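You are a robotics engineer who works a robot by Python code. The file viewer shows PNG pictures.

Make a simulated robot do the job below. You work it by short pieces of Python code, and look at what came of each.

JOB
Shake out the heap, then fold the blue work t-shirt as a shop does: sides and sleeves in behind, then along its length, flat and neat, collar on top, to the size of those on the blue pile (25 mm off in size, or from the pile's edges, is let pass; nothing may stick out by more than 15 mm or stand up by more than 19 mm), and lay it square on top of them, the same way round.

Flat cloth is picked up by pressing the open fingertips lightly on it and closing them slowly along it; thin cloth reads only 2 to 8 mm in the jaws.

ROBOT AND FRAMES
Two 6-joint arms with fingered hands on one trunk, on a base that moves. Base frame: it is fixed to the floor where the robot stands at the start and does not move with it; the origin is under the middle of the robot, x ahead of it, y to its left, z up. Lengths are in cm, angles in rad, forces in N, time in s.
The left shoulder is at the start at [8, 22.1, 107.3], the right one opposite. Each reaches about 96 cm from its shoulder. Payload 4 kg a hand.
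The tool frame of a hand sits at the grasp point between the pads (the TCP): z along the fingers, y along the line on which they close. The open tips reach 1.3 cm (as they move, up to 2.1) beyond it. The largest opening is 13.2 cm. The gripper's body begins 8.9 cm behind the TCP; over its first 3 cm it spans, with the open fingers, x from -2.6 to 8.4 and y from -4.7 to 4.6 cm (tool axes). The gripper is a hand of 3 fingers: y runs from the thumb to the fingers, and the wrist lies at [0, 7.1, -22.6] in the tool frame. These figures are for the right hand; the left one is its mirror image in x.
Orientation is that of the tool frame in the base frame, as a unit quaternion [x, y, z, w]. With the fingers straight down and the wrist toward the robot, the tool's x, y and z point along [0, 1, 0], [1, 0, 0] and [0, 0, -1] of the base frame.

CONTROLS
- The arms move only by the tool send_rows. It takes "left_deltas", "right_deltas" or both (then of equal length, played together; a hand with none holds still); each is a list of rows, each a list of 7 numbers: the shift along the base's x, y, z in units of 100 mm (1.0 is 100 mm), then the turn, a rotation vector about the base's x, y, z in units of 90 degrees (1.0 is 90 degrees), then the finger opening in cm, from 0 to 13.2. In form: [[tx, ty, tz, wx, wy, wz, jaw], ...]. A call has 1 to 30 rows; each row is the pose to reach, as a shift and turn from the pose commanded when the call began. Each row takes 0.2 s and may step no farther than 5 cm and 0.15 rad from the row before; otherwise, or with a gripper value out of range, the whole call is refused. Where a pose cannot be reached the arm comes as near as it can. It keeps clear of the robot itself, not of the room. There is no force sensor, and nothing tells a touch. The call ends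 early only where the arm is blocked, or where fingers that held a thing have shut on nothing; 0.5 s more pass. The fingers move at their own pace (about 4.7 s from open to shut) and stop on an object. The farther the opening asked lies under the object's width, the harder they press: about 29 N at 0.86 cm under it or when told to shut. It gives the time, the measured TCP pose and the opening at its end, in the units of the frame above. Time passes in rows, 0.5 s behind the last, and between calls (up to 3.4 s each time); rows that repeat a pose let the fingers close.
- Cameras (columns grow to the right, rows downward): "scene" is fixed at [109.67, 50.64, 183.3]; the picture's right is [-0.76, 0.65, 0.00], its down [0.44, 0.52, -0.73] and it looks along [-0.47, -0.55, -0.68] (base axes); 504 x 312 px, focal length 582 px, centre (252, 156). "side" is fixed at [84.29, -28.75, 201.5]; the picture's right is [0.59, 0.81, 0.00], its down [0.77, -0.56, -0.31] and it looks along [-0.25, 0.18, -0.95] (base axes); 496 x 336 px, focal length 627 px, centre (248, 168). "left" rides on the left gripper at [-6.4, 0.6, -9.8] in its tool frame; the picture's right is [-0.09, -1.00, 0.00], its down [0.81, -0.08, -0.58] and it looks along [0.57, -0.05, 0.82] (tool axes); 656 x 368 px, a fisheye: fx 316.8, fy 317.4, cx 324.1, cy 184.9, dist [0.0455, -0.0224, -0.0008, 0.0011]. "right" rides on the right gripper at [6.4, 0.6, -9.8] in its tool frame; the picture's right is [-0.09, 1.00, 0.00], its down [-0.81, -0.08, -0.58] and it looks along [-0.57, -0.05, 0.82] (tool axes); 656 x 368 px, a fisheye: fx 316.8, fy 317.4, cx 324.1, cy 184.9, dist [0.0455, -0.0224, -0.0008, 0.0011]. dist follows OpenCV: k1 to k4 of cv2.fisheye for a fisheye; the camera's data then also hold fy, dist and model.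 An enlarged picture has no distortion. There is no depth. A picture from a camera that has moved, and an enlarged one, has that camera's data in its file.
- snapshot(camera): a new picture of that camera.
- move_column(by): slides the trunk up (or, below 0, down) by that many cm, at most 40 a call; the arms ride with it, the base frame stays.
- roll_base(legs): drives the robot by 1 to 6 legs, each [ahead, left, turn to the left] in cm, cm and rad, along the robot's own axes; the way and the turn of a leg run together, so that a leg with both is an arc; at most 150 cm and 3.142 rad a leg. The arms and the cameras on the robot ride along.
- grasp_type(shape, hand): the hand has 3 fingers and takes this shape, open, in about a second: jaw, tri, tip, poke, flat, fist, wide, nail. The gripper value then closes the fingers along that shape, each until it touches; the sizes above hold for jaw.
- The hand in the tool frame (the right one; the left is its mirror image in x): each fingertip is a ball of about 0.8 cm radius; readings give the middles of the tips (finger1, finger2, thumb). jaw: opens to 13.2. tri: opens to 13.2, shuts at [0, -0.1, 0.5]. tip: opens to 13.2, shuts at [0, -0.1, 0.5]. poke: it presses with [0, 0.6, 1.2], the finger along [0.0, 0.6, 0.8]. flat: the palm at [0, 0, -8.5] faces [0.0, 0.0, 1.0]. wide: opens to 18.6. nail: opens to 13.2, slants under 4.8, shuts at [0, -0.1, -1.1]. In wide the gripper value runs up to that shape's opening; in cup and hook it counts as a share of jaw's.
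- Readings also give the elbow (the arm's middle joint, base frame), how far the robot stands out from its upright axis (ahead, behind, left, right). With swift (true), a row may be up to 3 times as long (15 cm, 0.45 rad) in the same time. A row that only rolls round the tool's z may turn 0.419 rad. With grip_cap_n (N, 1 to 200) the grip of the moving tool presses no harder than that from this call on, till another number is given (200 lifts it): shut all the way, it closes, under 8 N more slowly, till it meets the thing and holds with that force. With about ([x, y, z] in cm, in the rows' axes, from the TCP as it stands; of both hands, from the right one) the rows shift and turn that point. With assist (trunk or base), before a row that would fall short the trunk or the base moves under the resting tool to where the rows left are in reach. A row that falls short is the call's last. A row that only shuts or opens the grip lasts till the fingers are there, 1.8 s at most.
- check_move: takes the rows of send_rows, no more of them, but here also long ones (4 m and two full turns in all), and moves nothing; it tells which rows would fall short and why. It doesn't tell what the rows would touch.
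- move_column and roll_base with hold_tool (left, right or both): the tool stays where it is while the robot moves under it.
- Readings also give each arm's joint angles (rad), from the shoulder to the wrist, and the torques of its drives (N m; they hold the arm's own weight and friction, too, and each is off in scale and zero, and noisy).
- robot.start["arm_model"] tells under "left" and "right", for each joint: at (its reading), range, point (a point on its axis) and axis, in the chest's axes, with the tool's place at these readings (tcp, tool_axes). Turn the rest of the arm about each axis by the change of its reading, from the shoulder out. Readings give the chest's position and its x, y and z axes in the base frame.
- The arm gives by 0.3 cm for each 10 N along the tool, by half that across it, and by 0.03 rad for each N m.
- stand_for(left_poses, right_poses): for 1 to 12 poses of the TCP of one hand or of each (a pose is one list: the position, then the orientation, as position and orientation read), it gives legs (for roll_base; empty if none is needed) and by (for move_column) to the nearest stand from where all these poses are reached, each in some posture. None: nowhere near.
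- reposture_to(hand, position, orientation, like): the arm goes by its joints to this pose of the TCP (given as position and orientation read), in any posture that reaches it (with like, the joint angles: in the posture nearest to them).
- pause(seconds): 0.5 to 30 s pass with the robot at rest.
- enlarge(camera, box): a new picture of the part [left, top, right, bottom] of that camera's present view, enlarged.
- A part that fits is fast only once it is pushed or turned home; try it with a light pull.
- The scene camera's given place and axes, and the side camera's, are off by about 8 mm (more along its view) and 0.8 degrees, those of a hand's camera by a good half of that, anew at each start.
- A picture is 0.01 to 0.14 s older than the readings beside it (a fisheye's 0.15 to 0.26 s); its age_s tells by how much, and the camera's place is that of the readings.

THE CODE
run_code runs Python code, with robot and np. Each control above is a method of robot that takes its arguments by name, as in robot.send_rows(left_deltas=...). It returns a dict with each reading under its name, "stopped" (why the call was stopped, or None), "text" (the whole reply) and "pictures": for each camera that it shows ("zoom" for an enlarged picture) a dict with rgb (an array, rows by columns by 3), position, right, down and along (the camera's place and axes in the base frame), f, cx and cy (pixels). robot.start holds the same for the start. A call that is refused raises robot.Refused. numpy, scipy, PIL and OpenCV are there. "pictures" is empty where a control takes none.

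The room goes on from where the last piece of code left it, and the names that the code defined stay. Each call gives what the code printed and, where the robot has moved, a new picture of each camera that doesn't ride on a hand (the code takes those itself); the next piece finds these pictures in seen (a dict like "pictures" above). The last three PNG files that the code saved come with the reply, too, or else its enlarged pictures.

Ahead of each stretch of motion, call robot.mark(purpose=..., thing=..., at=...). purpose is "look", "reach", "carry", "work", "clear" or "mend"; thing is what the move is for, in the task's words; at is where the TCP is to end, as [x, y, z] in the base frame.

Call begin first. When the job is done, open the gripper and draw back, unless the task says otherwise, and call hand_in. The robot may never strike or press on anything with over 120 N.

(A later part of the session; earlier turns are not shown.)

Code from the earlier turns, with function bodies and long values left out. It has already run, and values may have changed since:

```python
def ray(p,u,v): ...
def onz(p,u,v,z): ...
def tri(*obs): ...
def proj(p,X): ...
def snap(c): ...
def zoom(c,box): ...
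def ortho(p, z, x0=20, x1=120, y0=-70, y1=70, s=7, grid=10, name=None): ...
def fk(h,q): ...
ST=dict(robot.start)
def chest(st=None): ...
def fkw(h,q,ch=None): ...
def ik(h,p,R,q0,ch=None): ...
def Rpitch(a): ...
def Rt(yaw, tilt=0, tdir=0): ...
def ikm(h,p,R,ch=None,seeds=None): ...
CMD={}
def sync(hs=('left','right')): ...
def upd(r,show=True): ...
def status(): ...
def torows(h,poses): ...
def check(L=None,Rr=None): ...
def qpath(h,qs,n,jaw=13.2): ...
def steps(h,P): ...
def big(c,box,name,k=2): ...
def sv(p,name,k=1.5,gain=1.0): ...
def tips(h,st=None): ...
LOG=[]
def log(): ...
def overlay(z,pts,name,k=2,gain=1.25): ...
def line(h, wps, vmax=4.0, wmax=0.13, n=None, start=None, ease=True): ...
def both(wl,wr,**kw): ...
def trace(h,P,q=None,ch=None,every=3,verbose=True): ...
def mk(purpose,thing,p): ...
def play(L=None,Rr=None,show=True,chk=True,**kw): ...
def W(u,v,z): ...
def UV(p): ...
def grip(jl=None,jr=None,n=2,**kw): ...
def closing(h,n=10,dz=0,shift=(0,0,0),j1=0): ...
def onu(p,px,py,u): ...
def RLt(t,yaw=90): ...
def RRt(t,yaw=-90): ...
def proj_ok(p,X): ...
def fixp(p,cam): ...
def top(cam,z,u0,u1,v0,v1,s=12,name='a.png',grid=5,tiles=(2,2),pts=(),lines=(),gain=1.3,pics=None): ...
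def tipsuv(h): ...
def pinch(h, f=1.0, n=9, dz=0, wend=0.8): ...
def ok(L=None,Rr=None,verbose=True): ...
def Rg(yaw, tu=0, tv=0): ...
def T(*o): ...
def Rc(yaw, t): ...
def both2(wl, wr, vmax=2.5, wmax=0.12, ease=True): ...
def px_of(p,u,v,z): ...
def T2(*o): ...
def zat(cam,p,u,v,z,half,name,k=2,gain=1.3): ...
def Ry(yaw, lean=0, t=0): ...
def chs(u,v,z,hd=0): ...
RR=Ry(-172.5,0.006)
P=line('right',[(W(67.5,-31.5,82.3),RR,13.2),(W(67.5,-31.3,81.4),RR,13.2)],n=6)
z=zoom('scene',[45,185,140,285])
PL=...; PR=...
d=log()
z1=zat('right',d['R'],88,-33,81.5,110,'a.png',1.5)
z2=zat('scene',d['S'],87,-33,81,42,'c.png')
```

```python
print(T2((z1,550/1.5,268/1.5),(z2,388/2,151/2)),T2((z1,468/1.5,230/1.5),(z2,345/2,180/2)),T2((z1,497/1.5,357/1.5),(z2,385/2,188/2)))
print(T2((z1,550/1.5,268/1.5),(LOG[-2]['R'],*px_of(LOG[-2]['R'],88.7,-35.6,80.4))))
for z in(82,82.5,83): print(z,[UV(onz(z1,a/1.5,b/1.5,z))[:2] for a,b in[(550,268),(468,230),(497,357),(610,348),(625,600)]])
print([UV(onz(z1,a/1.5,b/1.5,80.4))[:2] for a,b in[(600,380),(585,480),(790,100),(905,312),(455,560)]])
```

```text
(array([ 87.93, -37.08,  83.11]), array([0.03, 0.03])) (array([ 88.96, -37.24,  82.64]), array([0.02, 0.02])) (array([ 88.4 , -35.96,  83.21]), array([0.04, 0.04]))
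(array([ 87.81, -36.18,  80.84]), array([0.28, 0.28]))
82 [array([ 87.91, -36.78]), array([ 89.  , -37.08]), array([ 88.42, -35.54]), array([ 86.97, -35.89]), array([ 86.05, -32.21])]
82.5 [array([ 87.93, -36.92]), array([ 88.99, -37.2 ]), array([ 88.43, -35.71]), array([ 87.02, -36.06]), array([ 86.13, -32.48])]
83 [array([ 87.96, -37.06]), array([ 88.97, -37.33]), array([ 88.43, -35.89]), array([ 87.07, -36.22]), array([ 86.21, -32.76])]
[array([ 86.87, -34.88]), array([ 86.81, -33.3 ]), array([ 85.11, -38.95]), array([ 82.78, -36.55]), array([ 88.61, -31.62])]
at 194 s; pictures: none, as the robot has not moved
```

```python
RL=Ry(159,.05);RR=Ry(-166,0)
PL,PR=both2([(W(93.7,14.05,83.5),RL,2.5),(W(93.7,14.05,81.35),RL,2.5)],[(W(88.1,-36.1,85.5),RR,3.4),(W(88.1,-36.1,82.55),RR,3.2)],vmax=1.6)
r=play(PL+[PL[-1]],PR+[PR[-1]]);print(tipsuv('left'),tipsuv('right'))
mk('work','pinch far cuff and hem corner of the blue work t-shirt',CMD['right'][0])
r=play(pinch('left',0,n=7),pinch('right',0,n=7),chk=False);print(tipsuv('left'),tipsuv('right'));d=log();sv(d['L'],'l.png');sv(d['R'],'r.png')
```

```text
Traceback (most recent call last):
  File "code79", line 4, in <module>
    r=play(PL+[PL[-1]],PR+[PR[-1]]);print(tipsuv('left'),tipsuv('right'))
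  File "code19", line 10, in play
    if 'fall short' in r['text']: raise RuntimeError('CHECK n=%d: '%n+r['text'][:700])
                                  ^^^^^^^^^^^^^^^^^^^^^^^^^^^^^^^^^^^^^^^^^^^^^^^^^^^^
RuntimeError: CHECK n=9: left hand would fall short: row 6, 7, 8, 9 (row 6: the arm is stretched; short by 0.9 cm and 0.0 rad; the last pose is in reach with the trunk moved by -5.0 cm; with assist the robot looks for a place from which the rows are in reach)
left fingertips at the last pose, as now bent (base frame): [[93.4, 4.1, 80.9], [92.2, 2.0, 80.9], [96.4, 1.1, 80.8]]
right fingertips at the last pose, as now bent (base frame): [[79.7, -48.6, 82.0], [79.4, -46.2, 81.9], [86.2, -46.6, 82.1]]
at 194 s; pictures: scene, side
```

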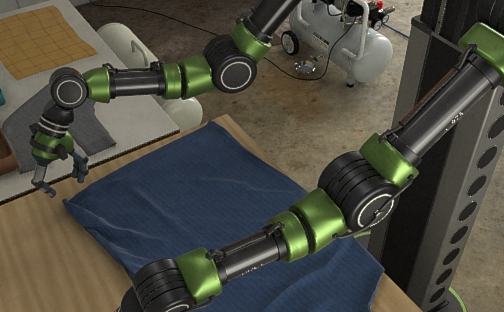

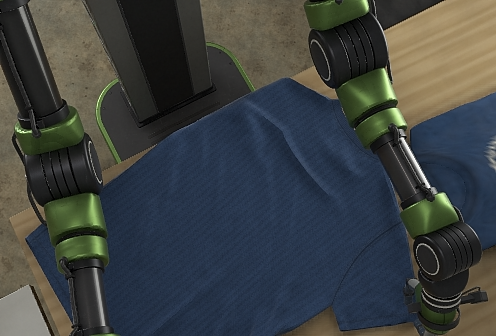

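```python
r=upd(robot.move_column(by=-4),False);sync()
PL,PR=both2([(W(93.7,14.05,82.6),RL,2.5),(W(93.7,14.05,81.35),RL,2.5)],[(W(88.1,-36.1,84.5),RR,3.4),(W(88.1,-36.1,82.55),RR,3.2)],vmax=1.2)
r=play(PL+[PL[-1]],PR+[PR[-1]]);print(tipsuv('left'),tipsuv('right'))
mk('work','pinch far cuff and hem corner of the blue work t-shirt',CMD['right'][0])
r=play(pinch('left',0,n=7),pinch('right',0,n=7),chk=False);print(tipsuv('left'),tipsuv('right'));d=log();sv(d['L'],'l.png');sv(d['R'],'r.png')
```

```text
left [94.88, 1.98, 81.5] w 2.58 q [-0.08  0.88  0.    0.55  0.24 -0.81  2.75] cmd [94.72  2.07 81.35]
right [82.74, -46.96, 82.52] w 3.12 q [ 0.25  0.62  0.    1.03  0.36 -1.05  2.55] cmd [ 82.82 -46.97  82.55]
t 197.2 chest [15.73, -2.36, 134.26] base [15.52, -2.32, -0.132]
[[92.43 15.86 81.01]
 [91.53 13.6  81.05]
 [95.77 13.18 81.1 ]] [[ 85.97 -37.88  82.04]
 [ 85.38 -35.55  81.9 ]
 [ 90.44 -35.56  82.14]]
left [94.84, 2.04, 81.4] w 0.29 q [-0.08  0.88  0.    0.55  0.23 -0.81  2.75] cmd [94.72  2.07 81.35]
right [82.78, -46.96, 82.51] w 1.11 q [ 0.25  0.63  0.    1.03  0.36 -1.05  2.55] cmd [ 82.82 -46.97  82.55]
t 199.9 chest [15.76, -2.34, 134.25] base [15.52, -2.32, -0.132]
[[93.75 15.39 81.14]
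 [92.68 13.19 81.05]
 [94.23 13.88 81.28]] [[ 87.63 -37.44  82.26]
 [ 86.81 -35.22  82.14]
 [ 88.8  -35.88  82.43]]
at 200 s; pictures: scene, side, l.png, r.png
```

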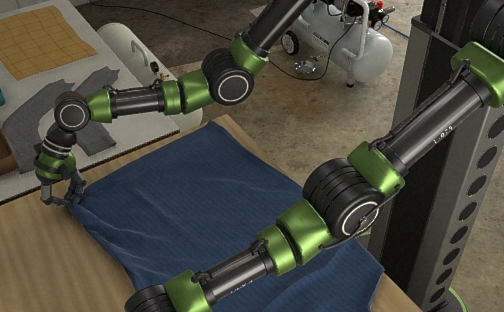

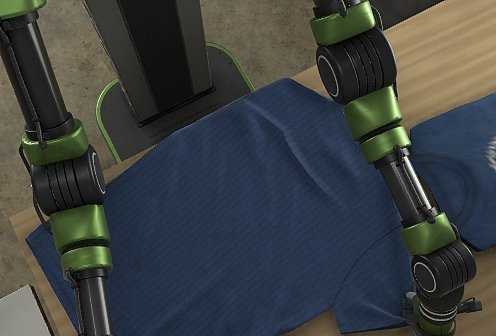

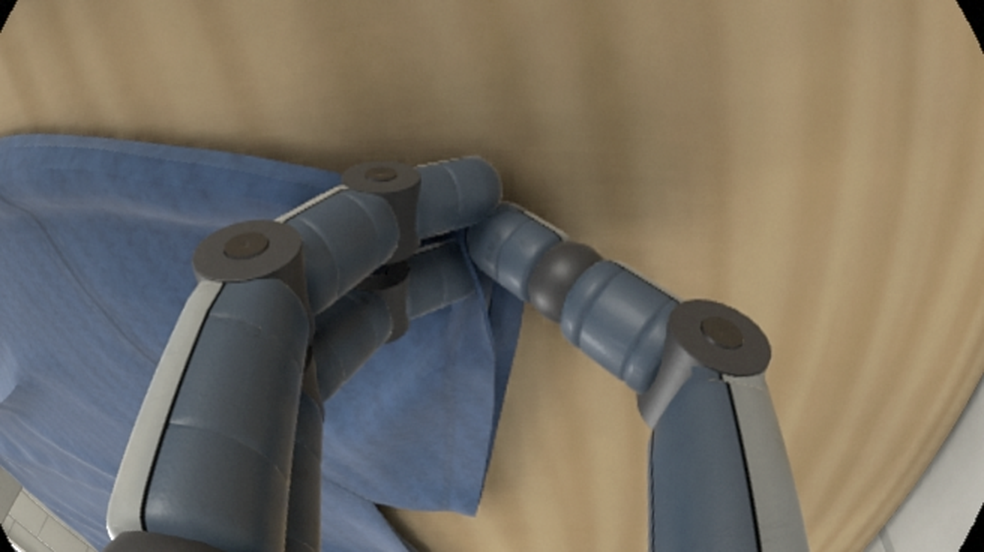

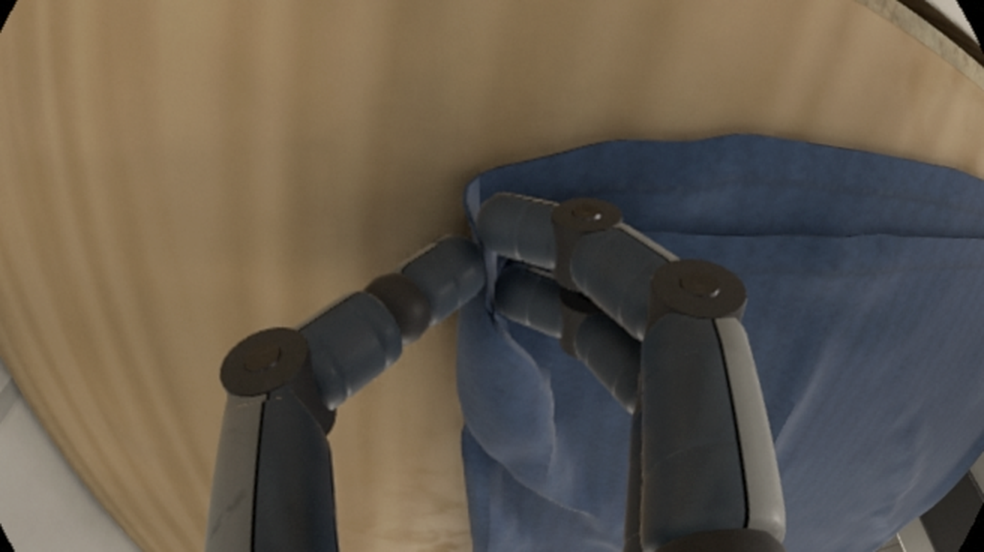

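```python
mk('work','draw the blue work t-shirt onto the table',W(102,8,97))
wl=[(W(95.5,13.3,85),Rg(155,.15,0),0),(W(100,10.8,91),Rg(148,.55,0),0)]
wr=[(W(89.5,-37.5,83.5),Rg(-166,.1,0),0),(W(92,-40,85),Rg(-166,.3,0),0)]
PL,PR=both2(wl,wr,vmax=1.8);trace('left',PL);trace('right',PR)
r=play(PL,PR);d=log();sv(d['L'],'l.png');sv(d['R'],'r.png');P0=top('side',80.5,30,100,-47,35,s=12,name='b.png',tiles=(3,2))
```

```text
left worst 0.0 qend [-0.11  0.64  0.    1.06  0.45 -0.57  2.35] []
right worst 0.0 qend [ 0.33  0.6   0.    1.06  0.6  -0.83  2.32] []
left [100.53, -1.99, 90.97] w 0.0 q [-0.11  0.63  0.    1.09  0.45 -0.58  2.36] cmd [100.56  -1.95  91.  ]
right [86.14, -51.3, 84.99] w 1.12 q [ 0.33  0.58  0.    1.09  0.61 -0.84  2.31] cmd [ 86.19 -51.33  85.  ]
t 203.7 chest [15.79, -2.37, 134.25] base [15.52, -2.32, -0.132]
at 204 s; pictures: scene, side, l.png, r.png, b.png
```

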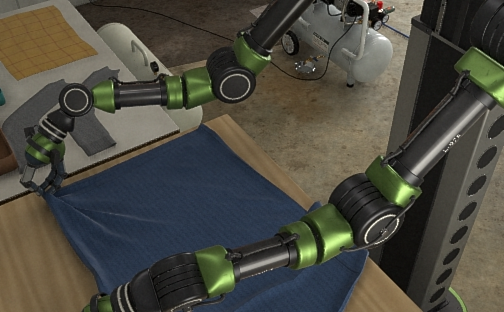

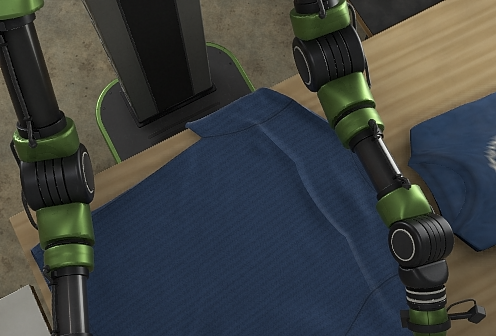

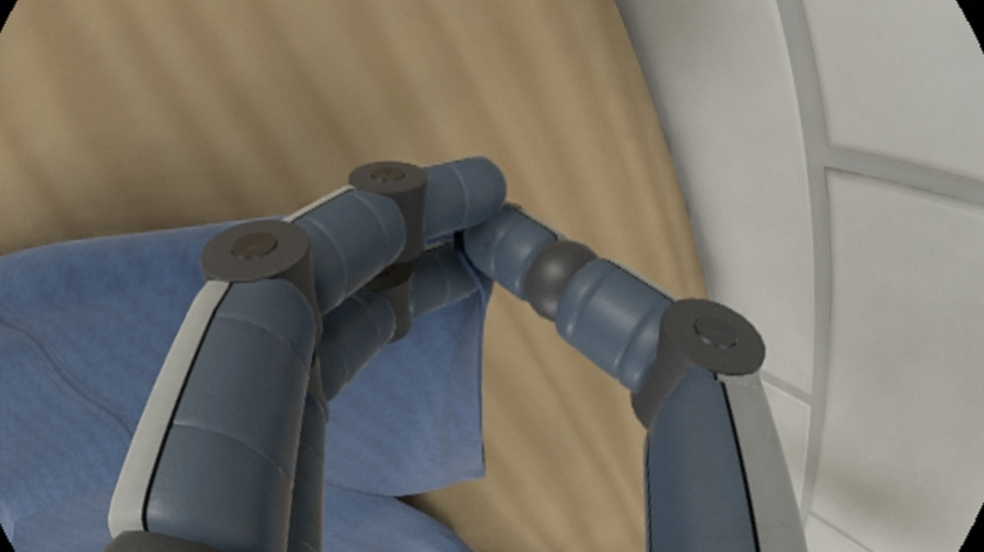

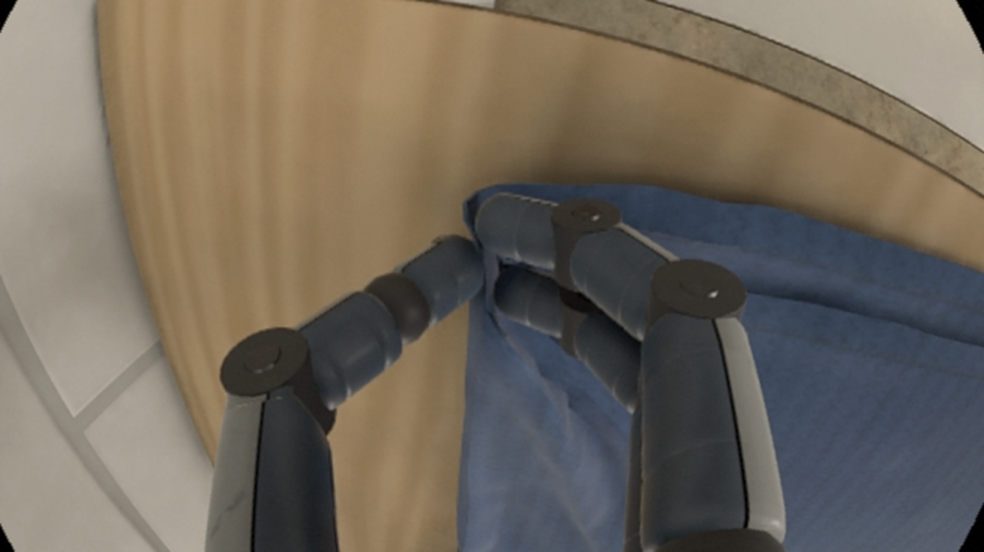

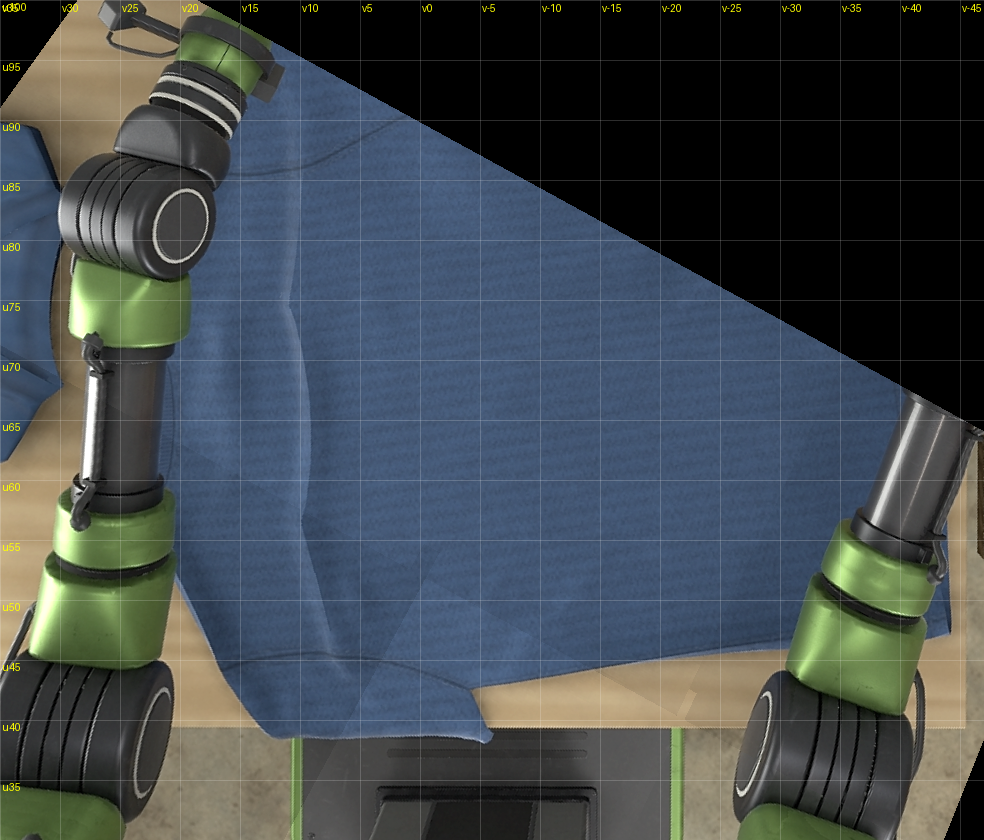

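```python
wl=[(W(106.5,9.3,99),Rg(145,.9,0),0)];wr=[(W(95.5,-41.5,87),Rg(-166,.45,0),0)]
PL,PR=both2(wl,wr,vmax=1.6);trace('left',PL);trace('right',PR)
r=play(PL,PR);d=log();sv(d['L'],'l.png');P0=top('side',80.5,30,100,-47,35,s=12,name='b.png',tiles=(3,2));_=top('scene',80.5,30,100,-47,35,s=12,name='a.png',tiles=(3,2))
```

```text
left worst 0.0 qend [-0.13  0.72  0.    0.96  0.96 -0.3   1.72] []
right worst 0.0 qend [ 0.35  0.64  0.    0.99  0.78 -0.7   2.14] []
left [106.8, -4.25, 99.02] w 0.0 q [-0.13  0.71  0.    0.98  0.93 -0.3   1.75] cmd [106.82  -4.26  99.  ]
right [89.43, -53.23, 86.97] w 1.12 q [ 0.35  0.63  0.    1.01  0.78 -0.71  2.14] cmd [ 89.47 -53.26  87.  ]
t 208.2 chest [15.81, -2.38, 134.25] base [15.52, -2.32, -0.132]
at 208 s; pictures: scene, side, l.png, b.png, a.png
```

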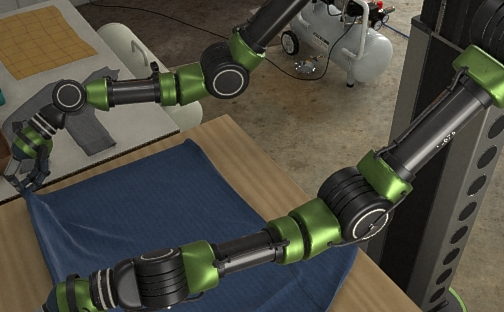

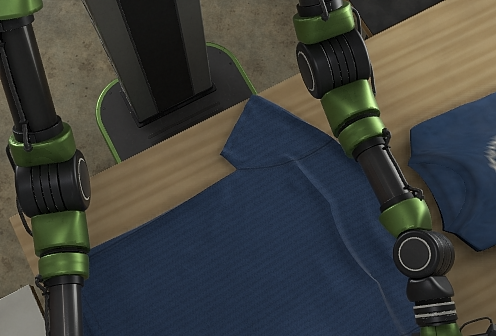

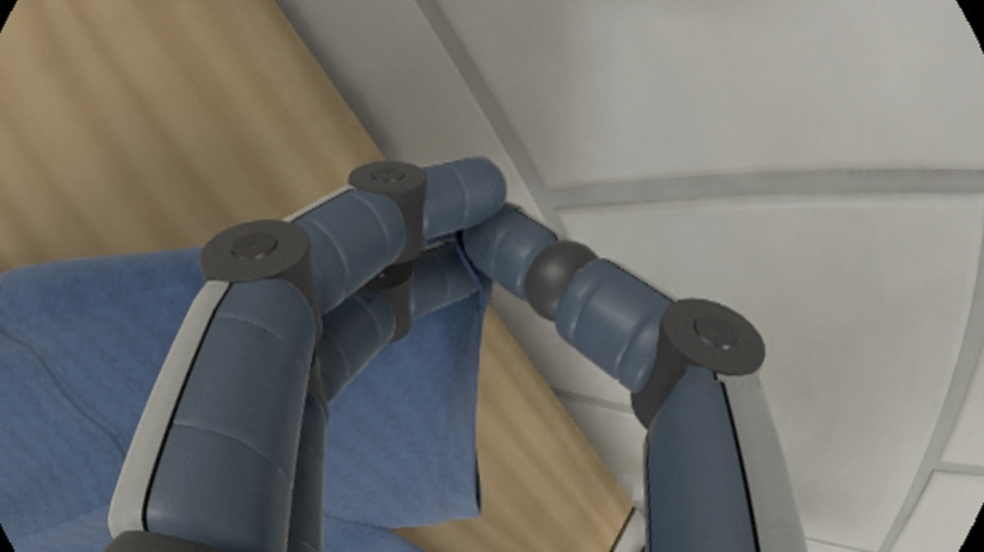

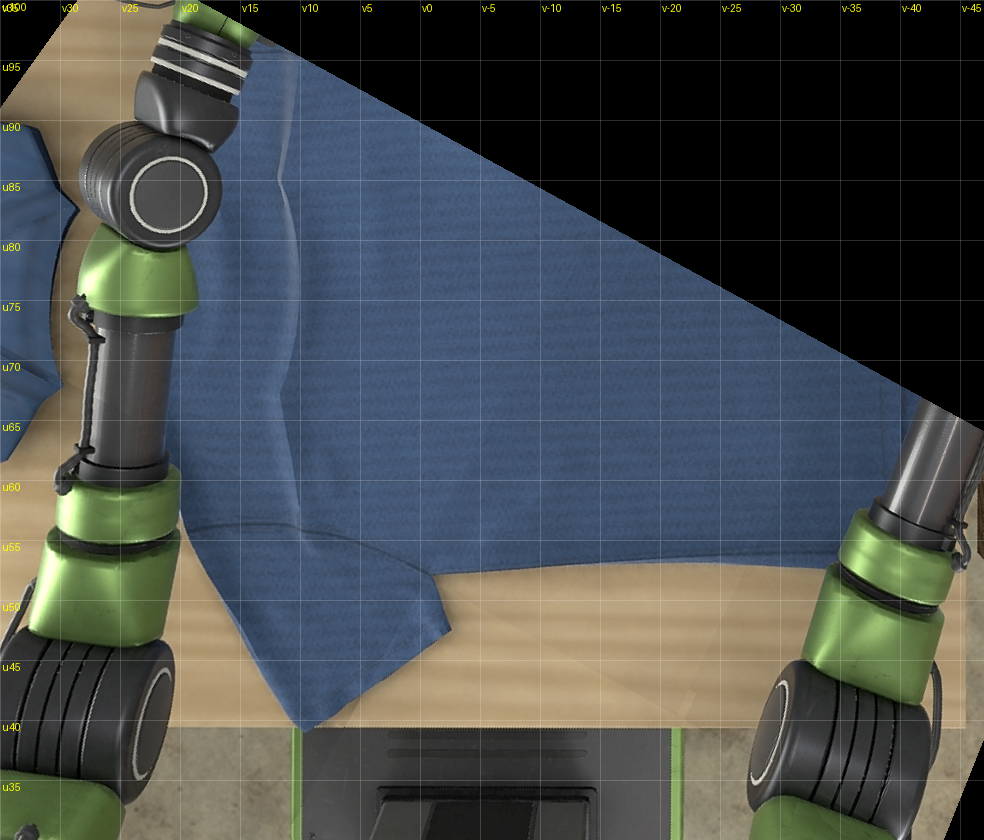

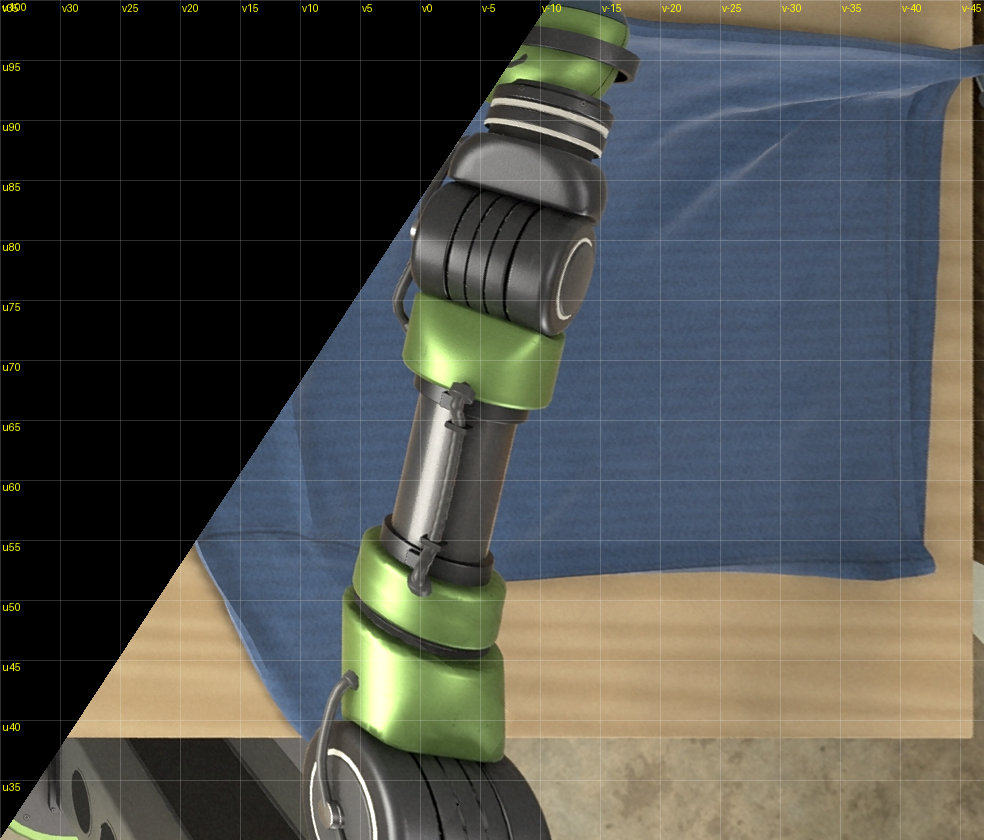

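```python
mk('work','fold the far side and sleeve in',W(70,9.5,83))
wl=[(W(100,9.5,98.8),Rg(148,.85,0),0),(W(90,9.5,101),Rg(152,.75,0),0),(W(80,9.5,97.5),Rg(155,.6,0),0),(W(74,9.5,90),Rg(158,.45,0),0),(W(72,9.5,83.5),Rg(160,.35,0),0)]
wr=[(W(93.5,-41.5,87.6),Rg(-168,.45,0),0),(W(89.7,-41.5,88.5),Rg(-170,.45,0),0),(W(86.3,-41.5,87.2),Rg(-173,.42,0),0),(W(84.3,-41.5,85),Rg(-176,.38,0),0),(W(83.6,-41.5,83),Rg(-178,.35,0),0)]
PL,PR=both2(wl,wr,vmax=2.4);trace('left',PL);trace('right',PR)
r=play(PL,PR);d=log();sv(d['L'],'l.png');P0=top('side',81,45,100,-47,35,s=12,name='b.png',tiles=(3,2));_=top('scene',81,45,100,-47,35,s=12,name='a.png',tiles=(3,2))
```

```text
left worst 0.28 qend [-0.26 -0.06  0.    1.91  0.01 -0.82  3.  ] [(21, np.float64(0.2)), (22, np.float64(0.3))]
right worst 0.0 qend [ 0.39  0.32  0.    1.42  0.52 -0.8   2.53] []
left [72.56, 0.47, 83.66] w 0.0 q [-0.26 -0.06  0.    1.92  0.   -0.82  3.01] cmd [72.62  0.3  83.5 ]
right [77.68, -51.68, 83.07] w 1.11 q [ 0.39  0.31  0.    1.43  0.52 -0.81  2.52] cmd [ 77.67 -51.75  83.  ]
t 213.5 chest [15.61, -2.33, 134.25] base [15.52, -2.32, -0.132]
at 214 s; pictures: scene, side, l.png, b.png, a.png
```

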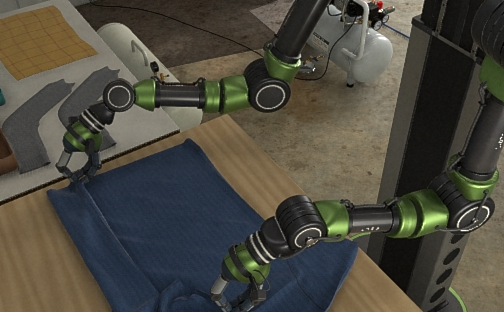

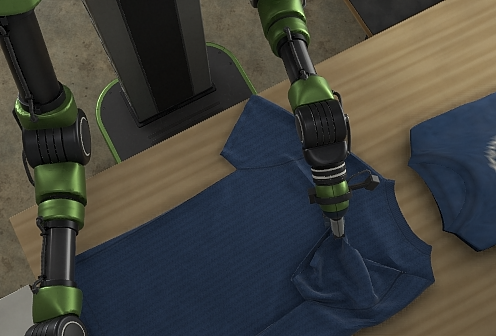

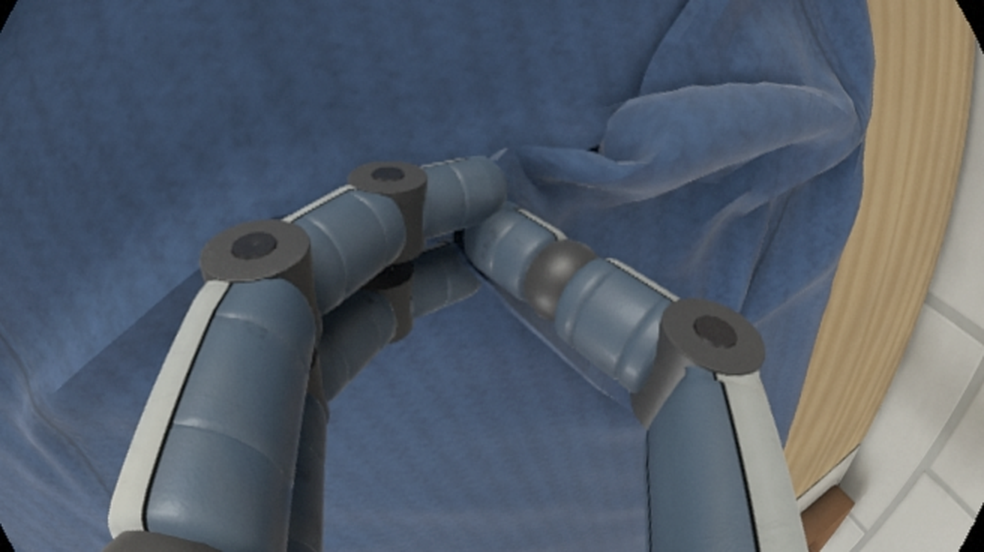

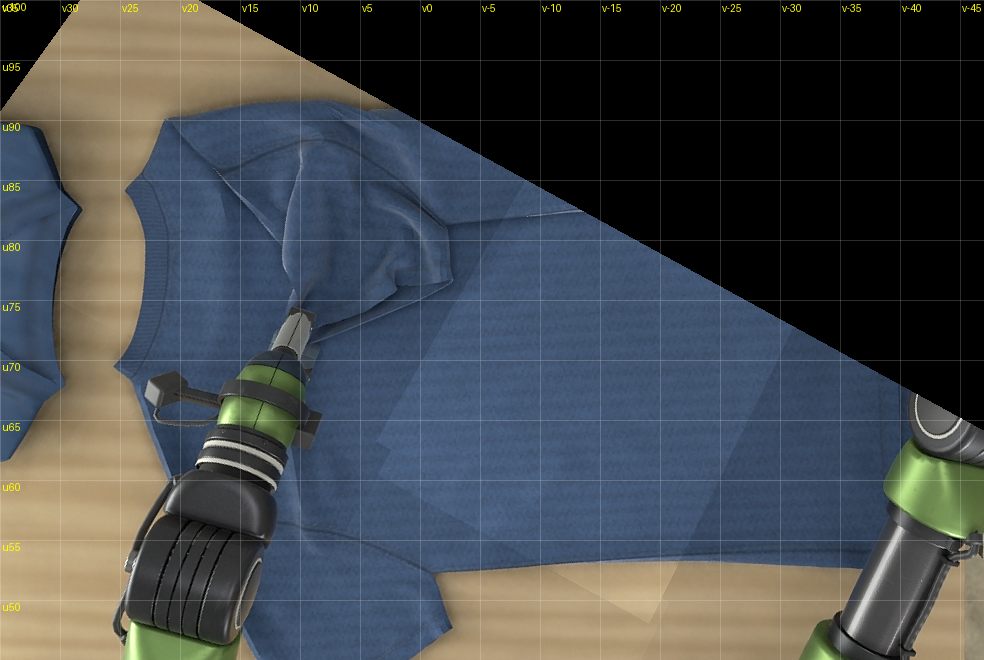

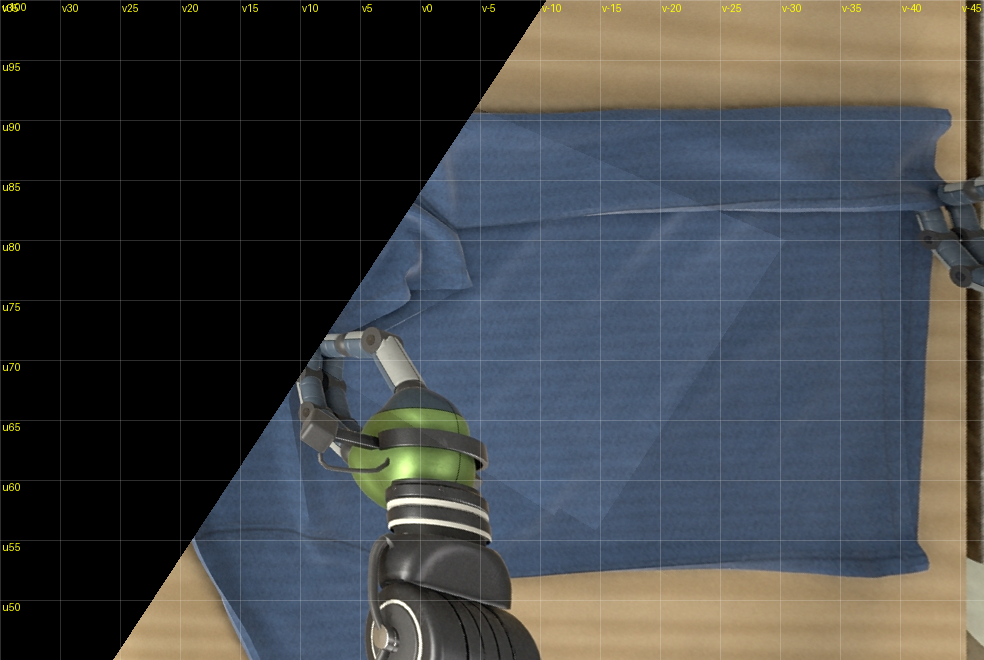

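```python
PL,PR=both2([(W(69.6,10.6,83),Rg(157,.3,0),0)],[(W(83,-41.8,82.6),Rg(-178,.25,0),0)],vmax=.9)
r=play(PL,PR);d=log();sv(d['L'],'l.png');P0=top('side',81,62,97,-10,30,s=24,name='b.png',tiles=(2,2));sv(d['R'],'r.png')
```

```text
left [70.38, 1.71, 83.02] w 0.0 q [-0.24 -0.1   0.    1.96  0.06 -0.88  2.93] cmd [70.38  1.7  83.  ]
right [77.01, -51.92, 82.65] w 1.11 q [ 0.39  0.35  0.    1.4   0.45 -0.9   2.58] cmd [ 77.04 -51.98  82.6 ]
t 216.4 chest [15.61, -2.33, 134.25] base [15.52, -2.32, -0.132]
at 216 s; pictures: scene, side, l.png, b.png, r.png
```

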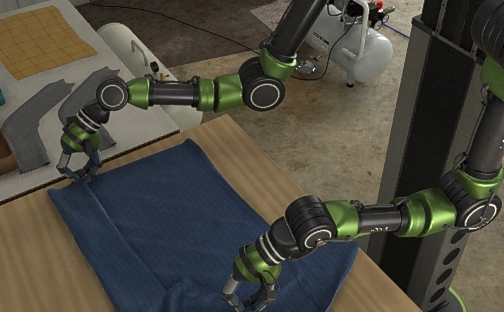

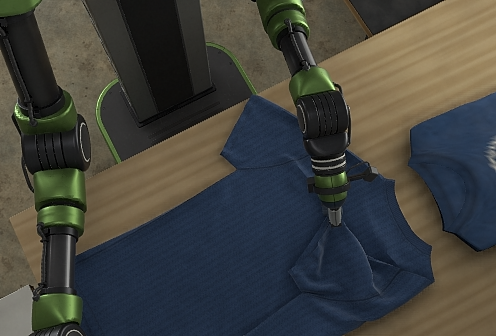

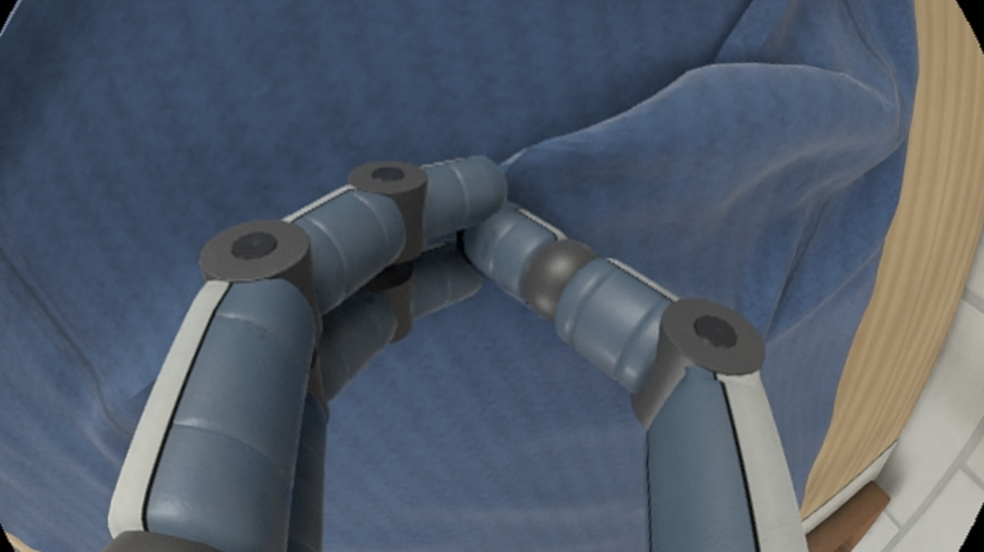

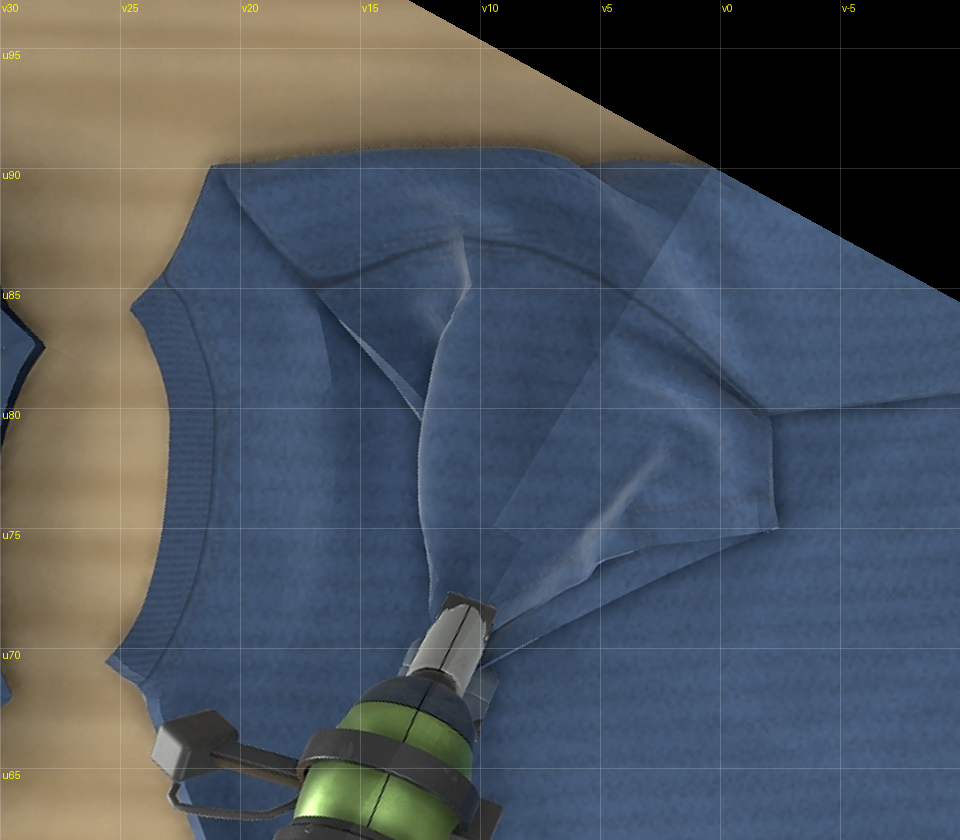

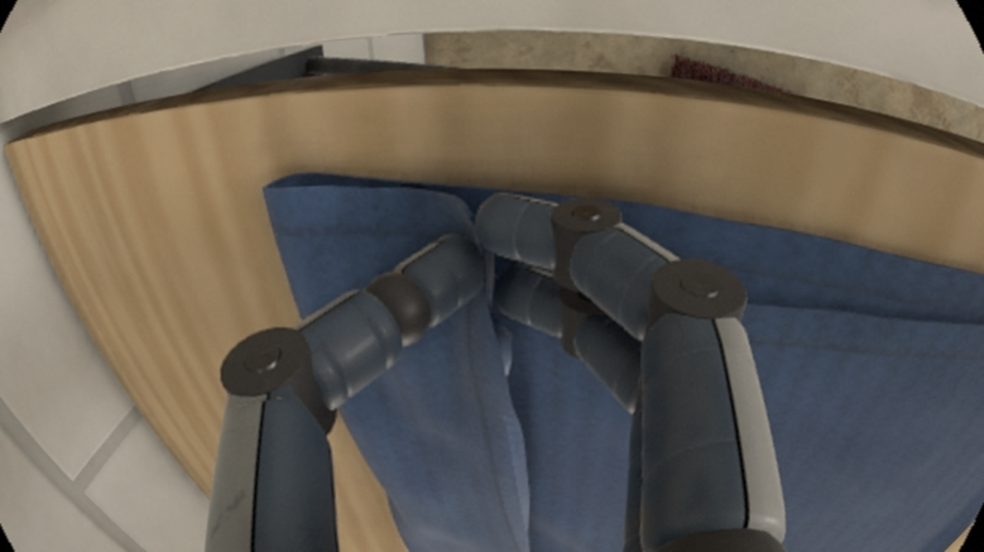

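```python
PL=line('left',[(W(71.5,8.5,87),Rg(155,.3,0),0),(W(70.8,6,86.5),Rg(153,.3,0),0),(W(69.3,6.3,83),Rg(153,.27,0),0)],vmax=1.3);trace('left',PL)
r=play(PL);d=log();sv(d['L'],'l.png');P0=top('side',81,62,97,-10,30,s=24,name='b.png',tiles=(2,2))
```

```text
left worst 0.0 qend [-0.34 -0.05  0.    1.92  0.02 -0.92  2.97] []
left [69.61, -2.5, 83.06] w 0.0 q [-0.34 -0.05  0.    1.93  0.02 -0.92  2.97] cmd [69.54 -2.53 83.  ]
right [77.01, -51.92, 82.65] w 1.11 q [ 0.39  0.35  0.    1.4   0.45 -0.9   2.58] cmd [ 77.04 -51.98  82.6 ]
t 219.3 chest [15.62, -2.34, 134.25] base [15.52, -2.32, -0.132]
at 219 s; pictures: scene, side, l.png, b.png
```

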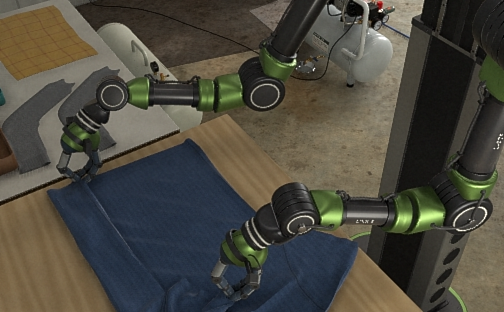

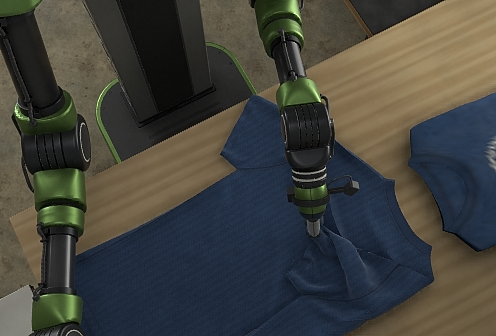

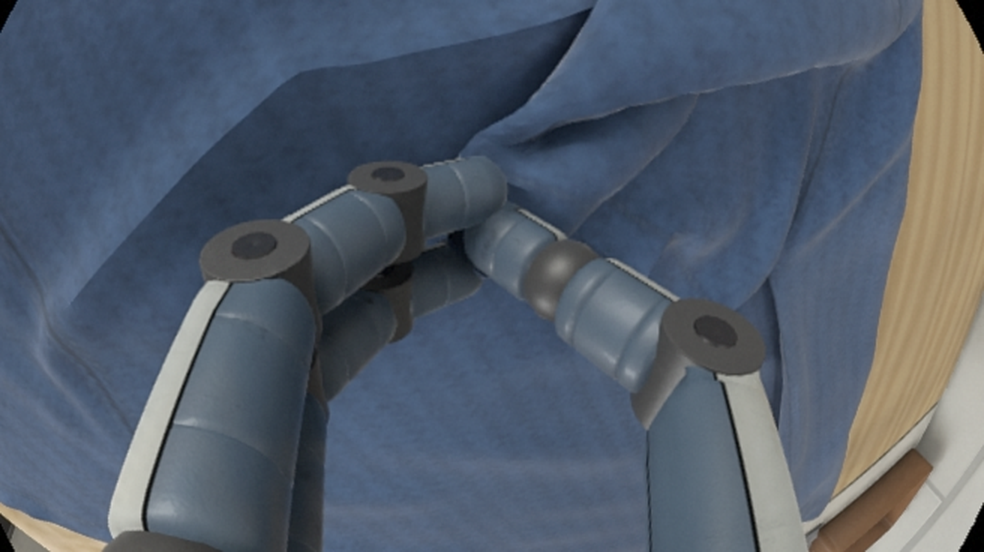

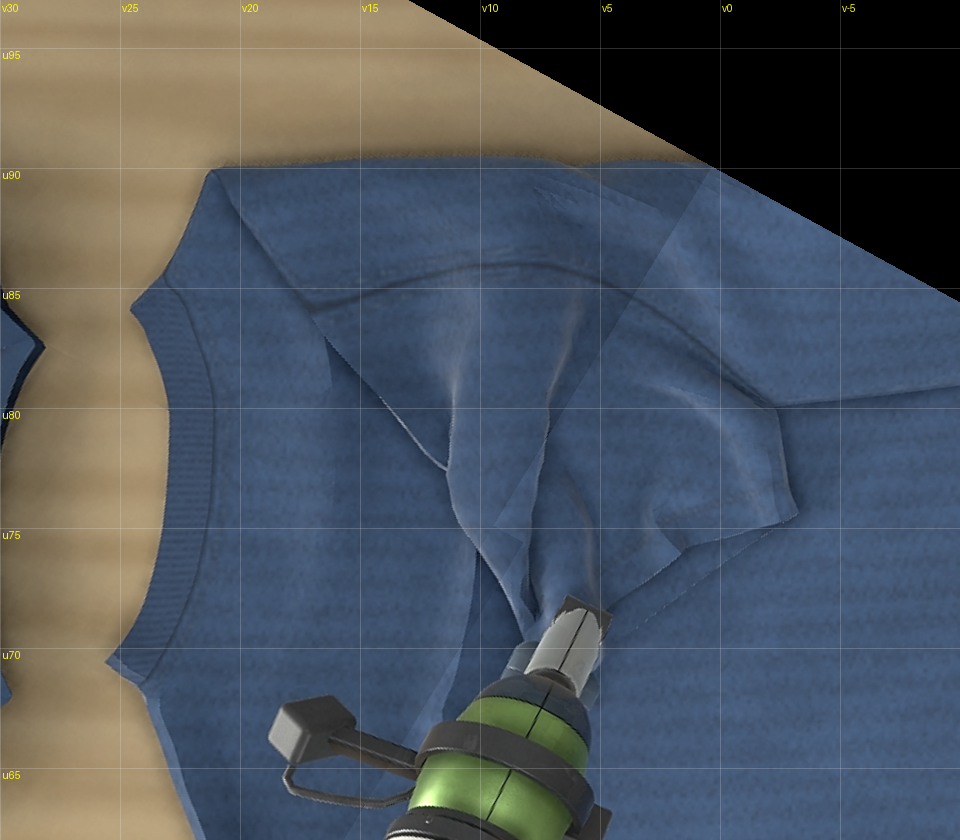

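```python
mk('clear','far side of the blue work t-shirt',W(66,6.5,82.4))
wl=[(W(69,6.5,82.5),Rg(153,.1,0),0),(W(67.9,7,82.35),Rg(153,0,0),2.4),(W(64.8,7.6,82.35),Rg(153,0,0),3)]
wr=[(W(82.8,-41.8,82.4),Rg(-178,.1,0),0),(W(81.8,-41.8,82.3),Rg(-178,0,0),2.4),(W(78,-41.8,82.3),Rg(-178,0,0),3)]
PL,PR=both2(wl,wr,vmax=.5,wmax=.06);trace('left',PL);trace('right',PR)
r=play(PL,PR,show=False)
mk('reach','near cuff and hem corner of the blue work t-shirt',W(55,-40,90))
PL,PR=both2([(W(63.5,7.6,86.5),Rg(148,0,0),3),(W(52,9,92),Rg(100,.2,.05),3)],[(W(77,-41.8,86.5),Rg(-175,0,0),3),(W(66,-40,94),Rg(-140,.2,0),3)],vmax=2.8)
trace('left',PL);trace('right',PR)
r=play(PL,PR);d=log();P0=top('side',81,62,97,-10,30,s=24,name='b.png',tiles=(2,2));_=top('scene',81,45,100,-47,15,s=14,name='a.png',tiles=(3,2))
```

```text
left worst 0.0 qend [-0.3  -0.02  0.    1.94  0.12 -1.23  2.97] []
right worst 0.0 qend [ 0.38  0.38  0.    1.42  0.29 -1.16  2.69] []
left worst 0.0 qend [-0.29 -0.27  0.    2.47  0.52 -1.67  2.16] []
right worst 0.0 qend [ 0.59  0.16  0.    2.04  0.78 -1.72  2.12] []
left [52.74, 2.36, 92.07] w 2.91 q [-0.29 -0.27  0.    2.47  0.52 -1.68  2.16] cmd [52.72  2.34 92.  ]
right [60.37, -47.99, 94.08] w 2.88 q [ 0.59  0.16  0.    2.05  0.79 -1.73  2.13] cmd [ 60.4  -48.04  94.  ]
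t 226.2 chest [15.5, -2.31, 134.25] base [15.52, -2.32, -0.132]
at 226 s; pictures: scene, side, b.png, a.png
```

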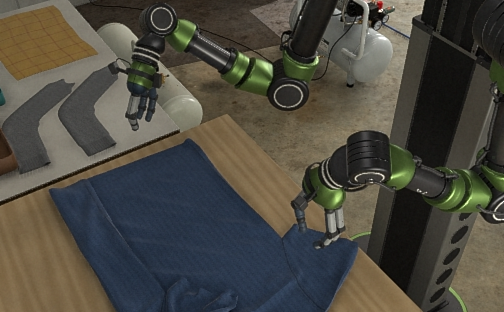

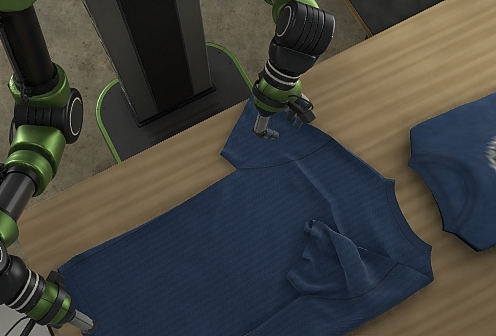

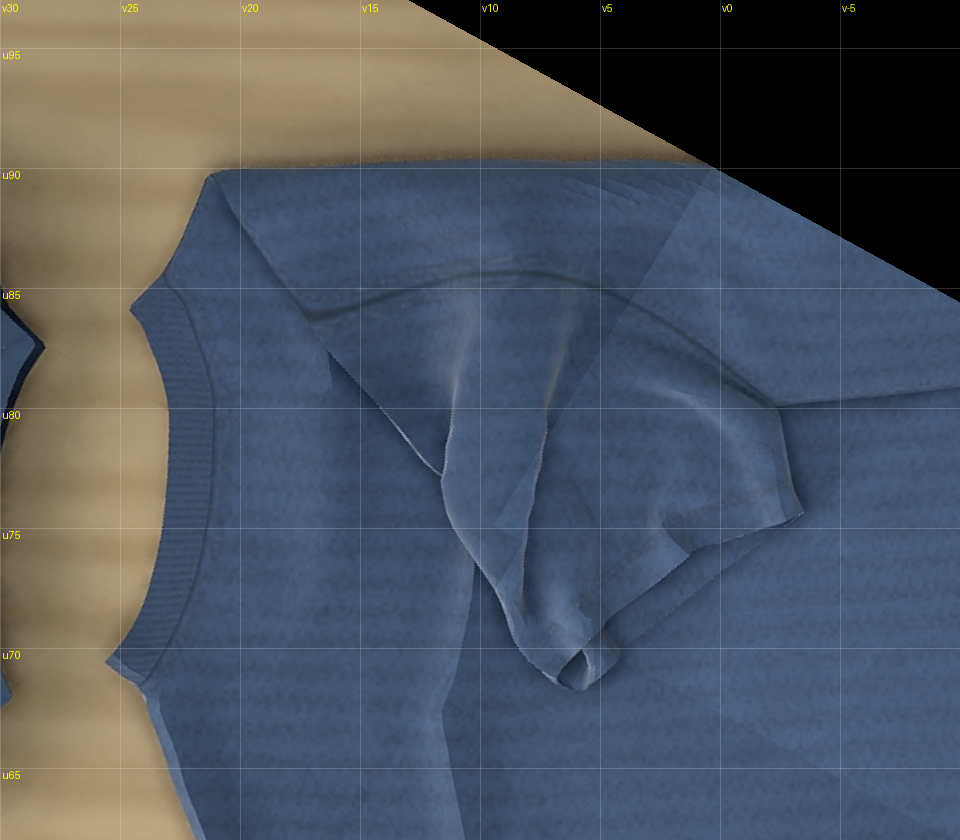

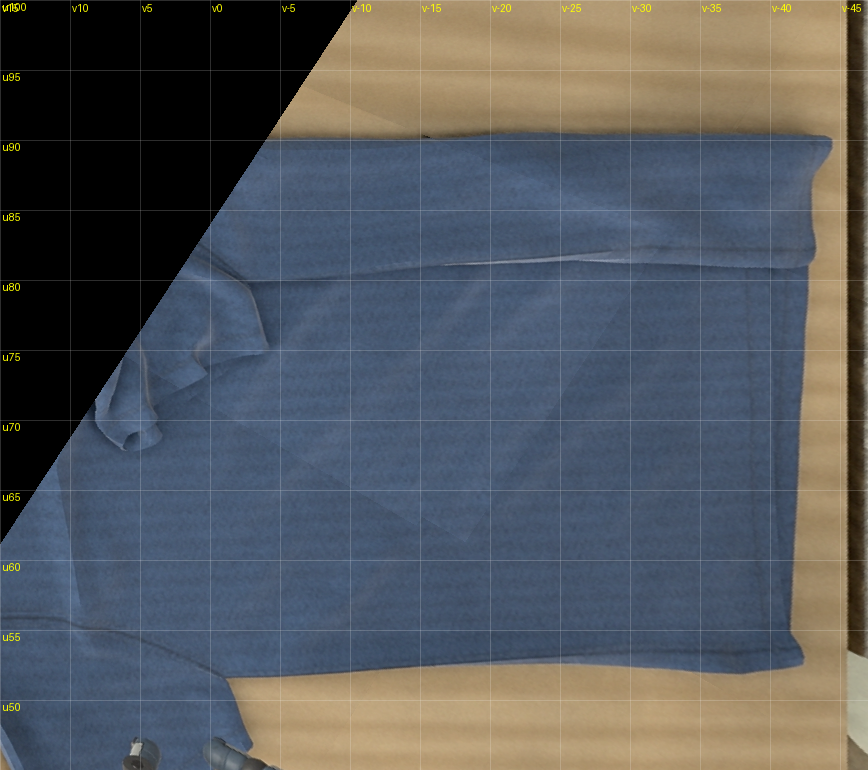

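```python
d=LOG[-1]
z1=zat('side',d['D'],74,7,81,42,'a.png');z2=zat('scene',d['S'],73,5,81,42,'b.png');print(proj(d['R'],W(73,7,81)),proj(d['L'],W(73,7,81)))
sv(d['R'],'r.png')
```

```text
[140.28 311.69] [ 427.31 -136.96]
at 226 s; pictures: a.png, b.png, r.png
```

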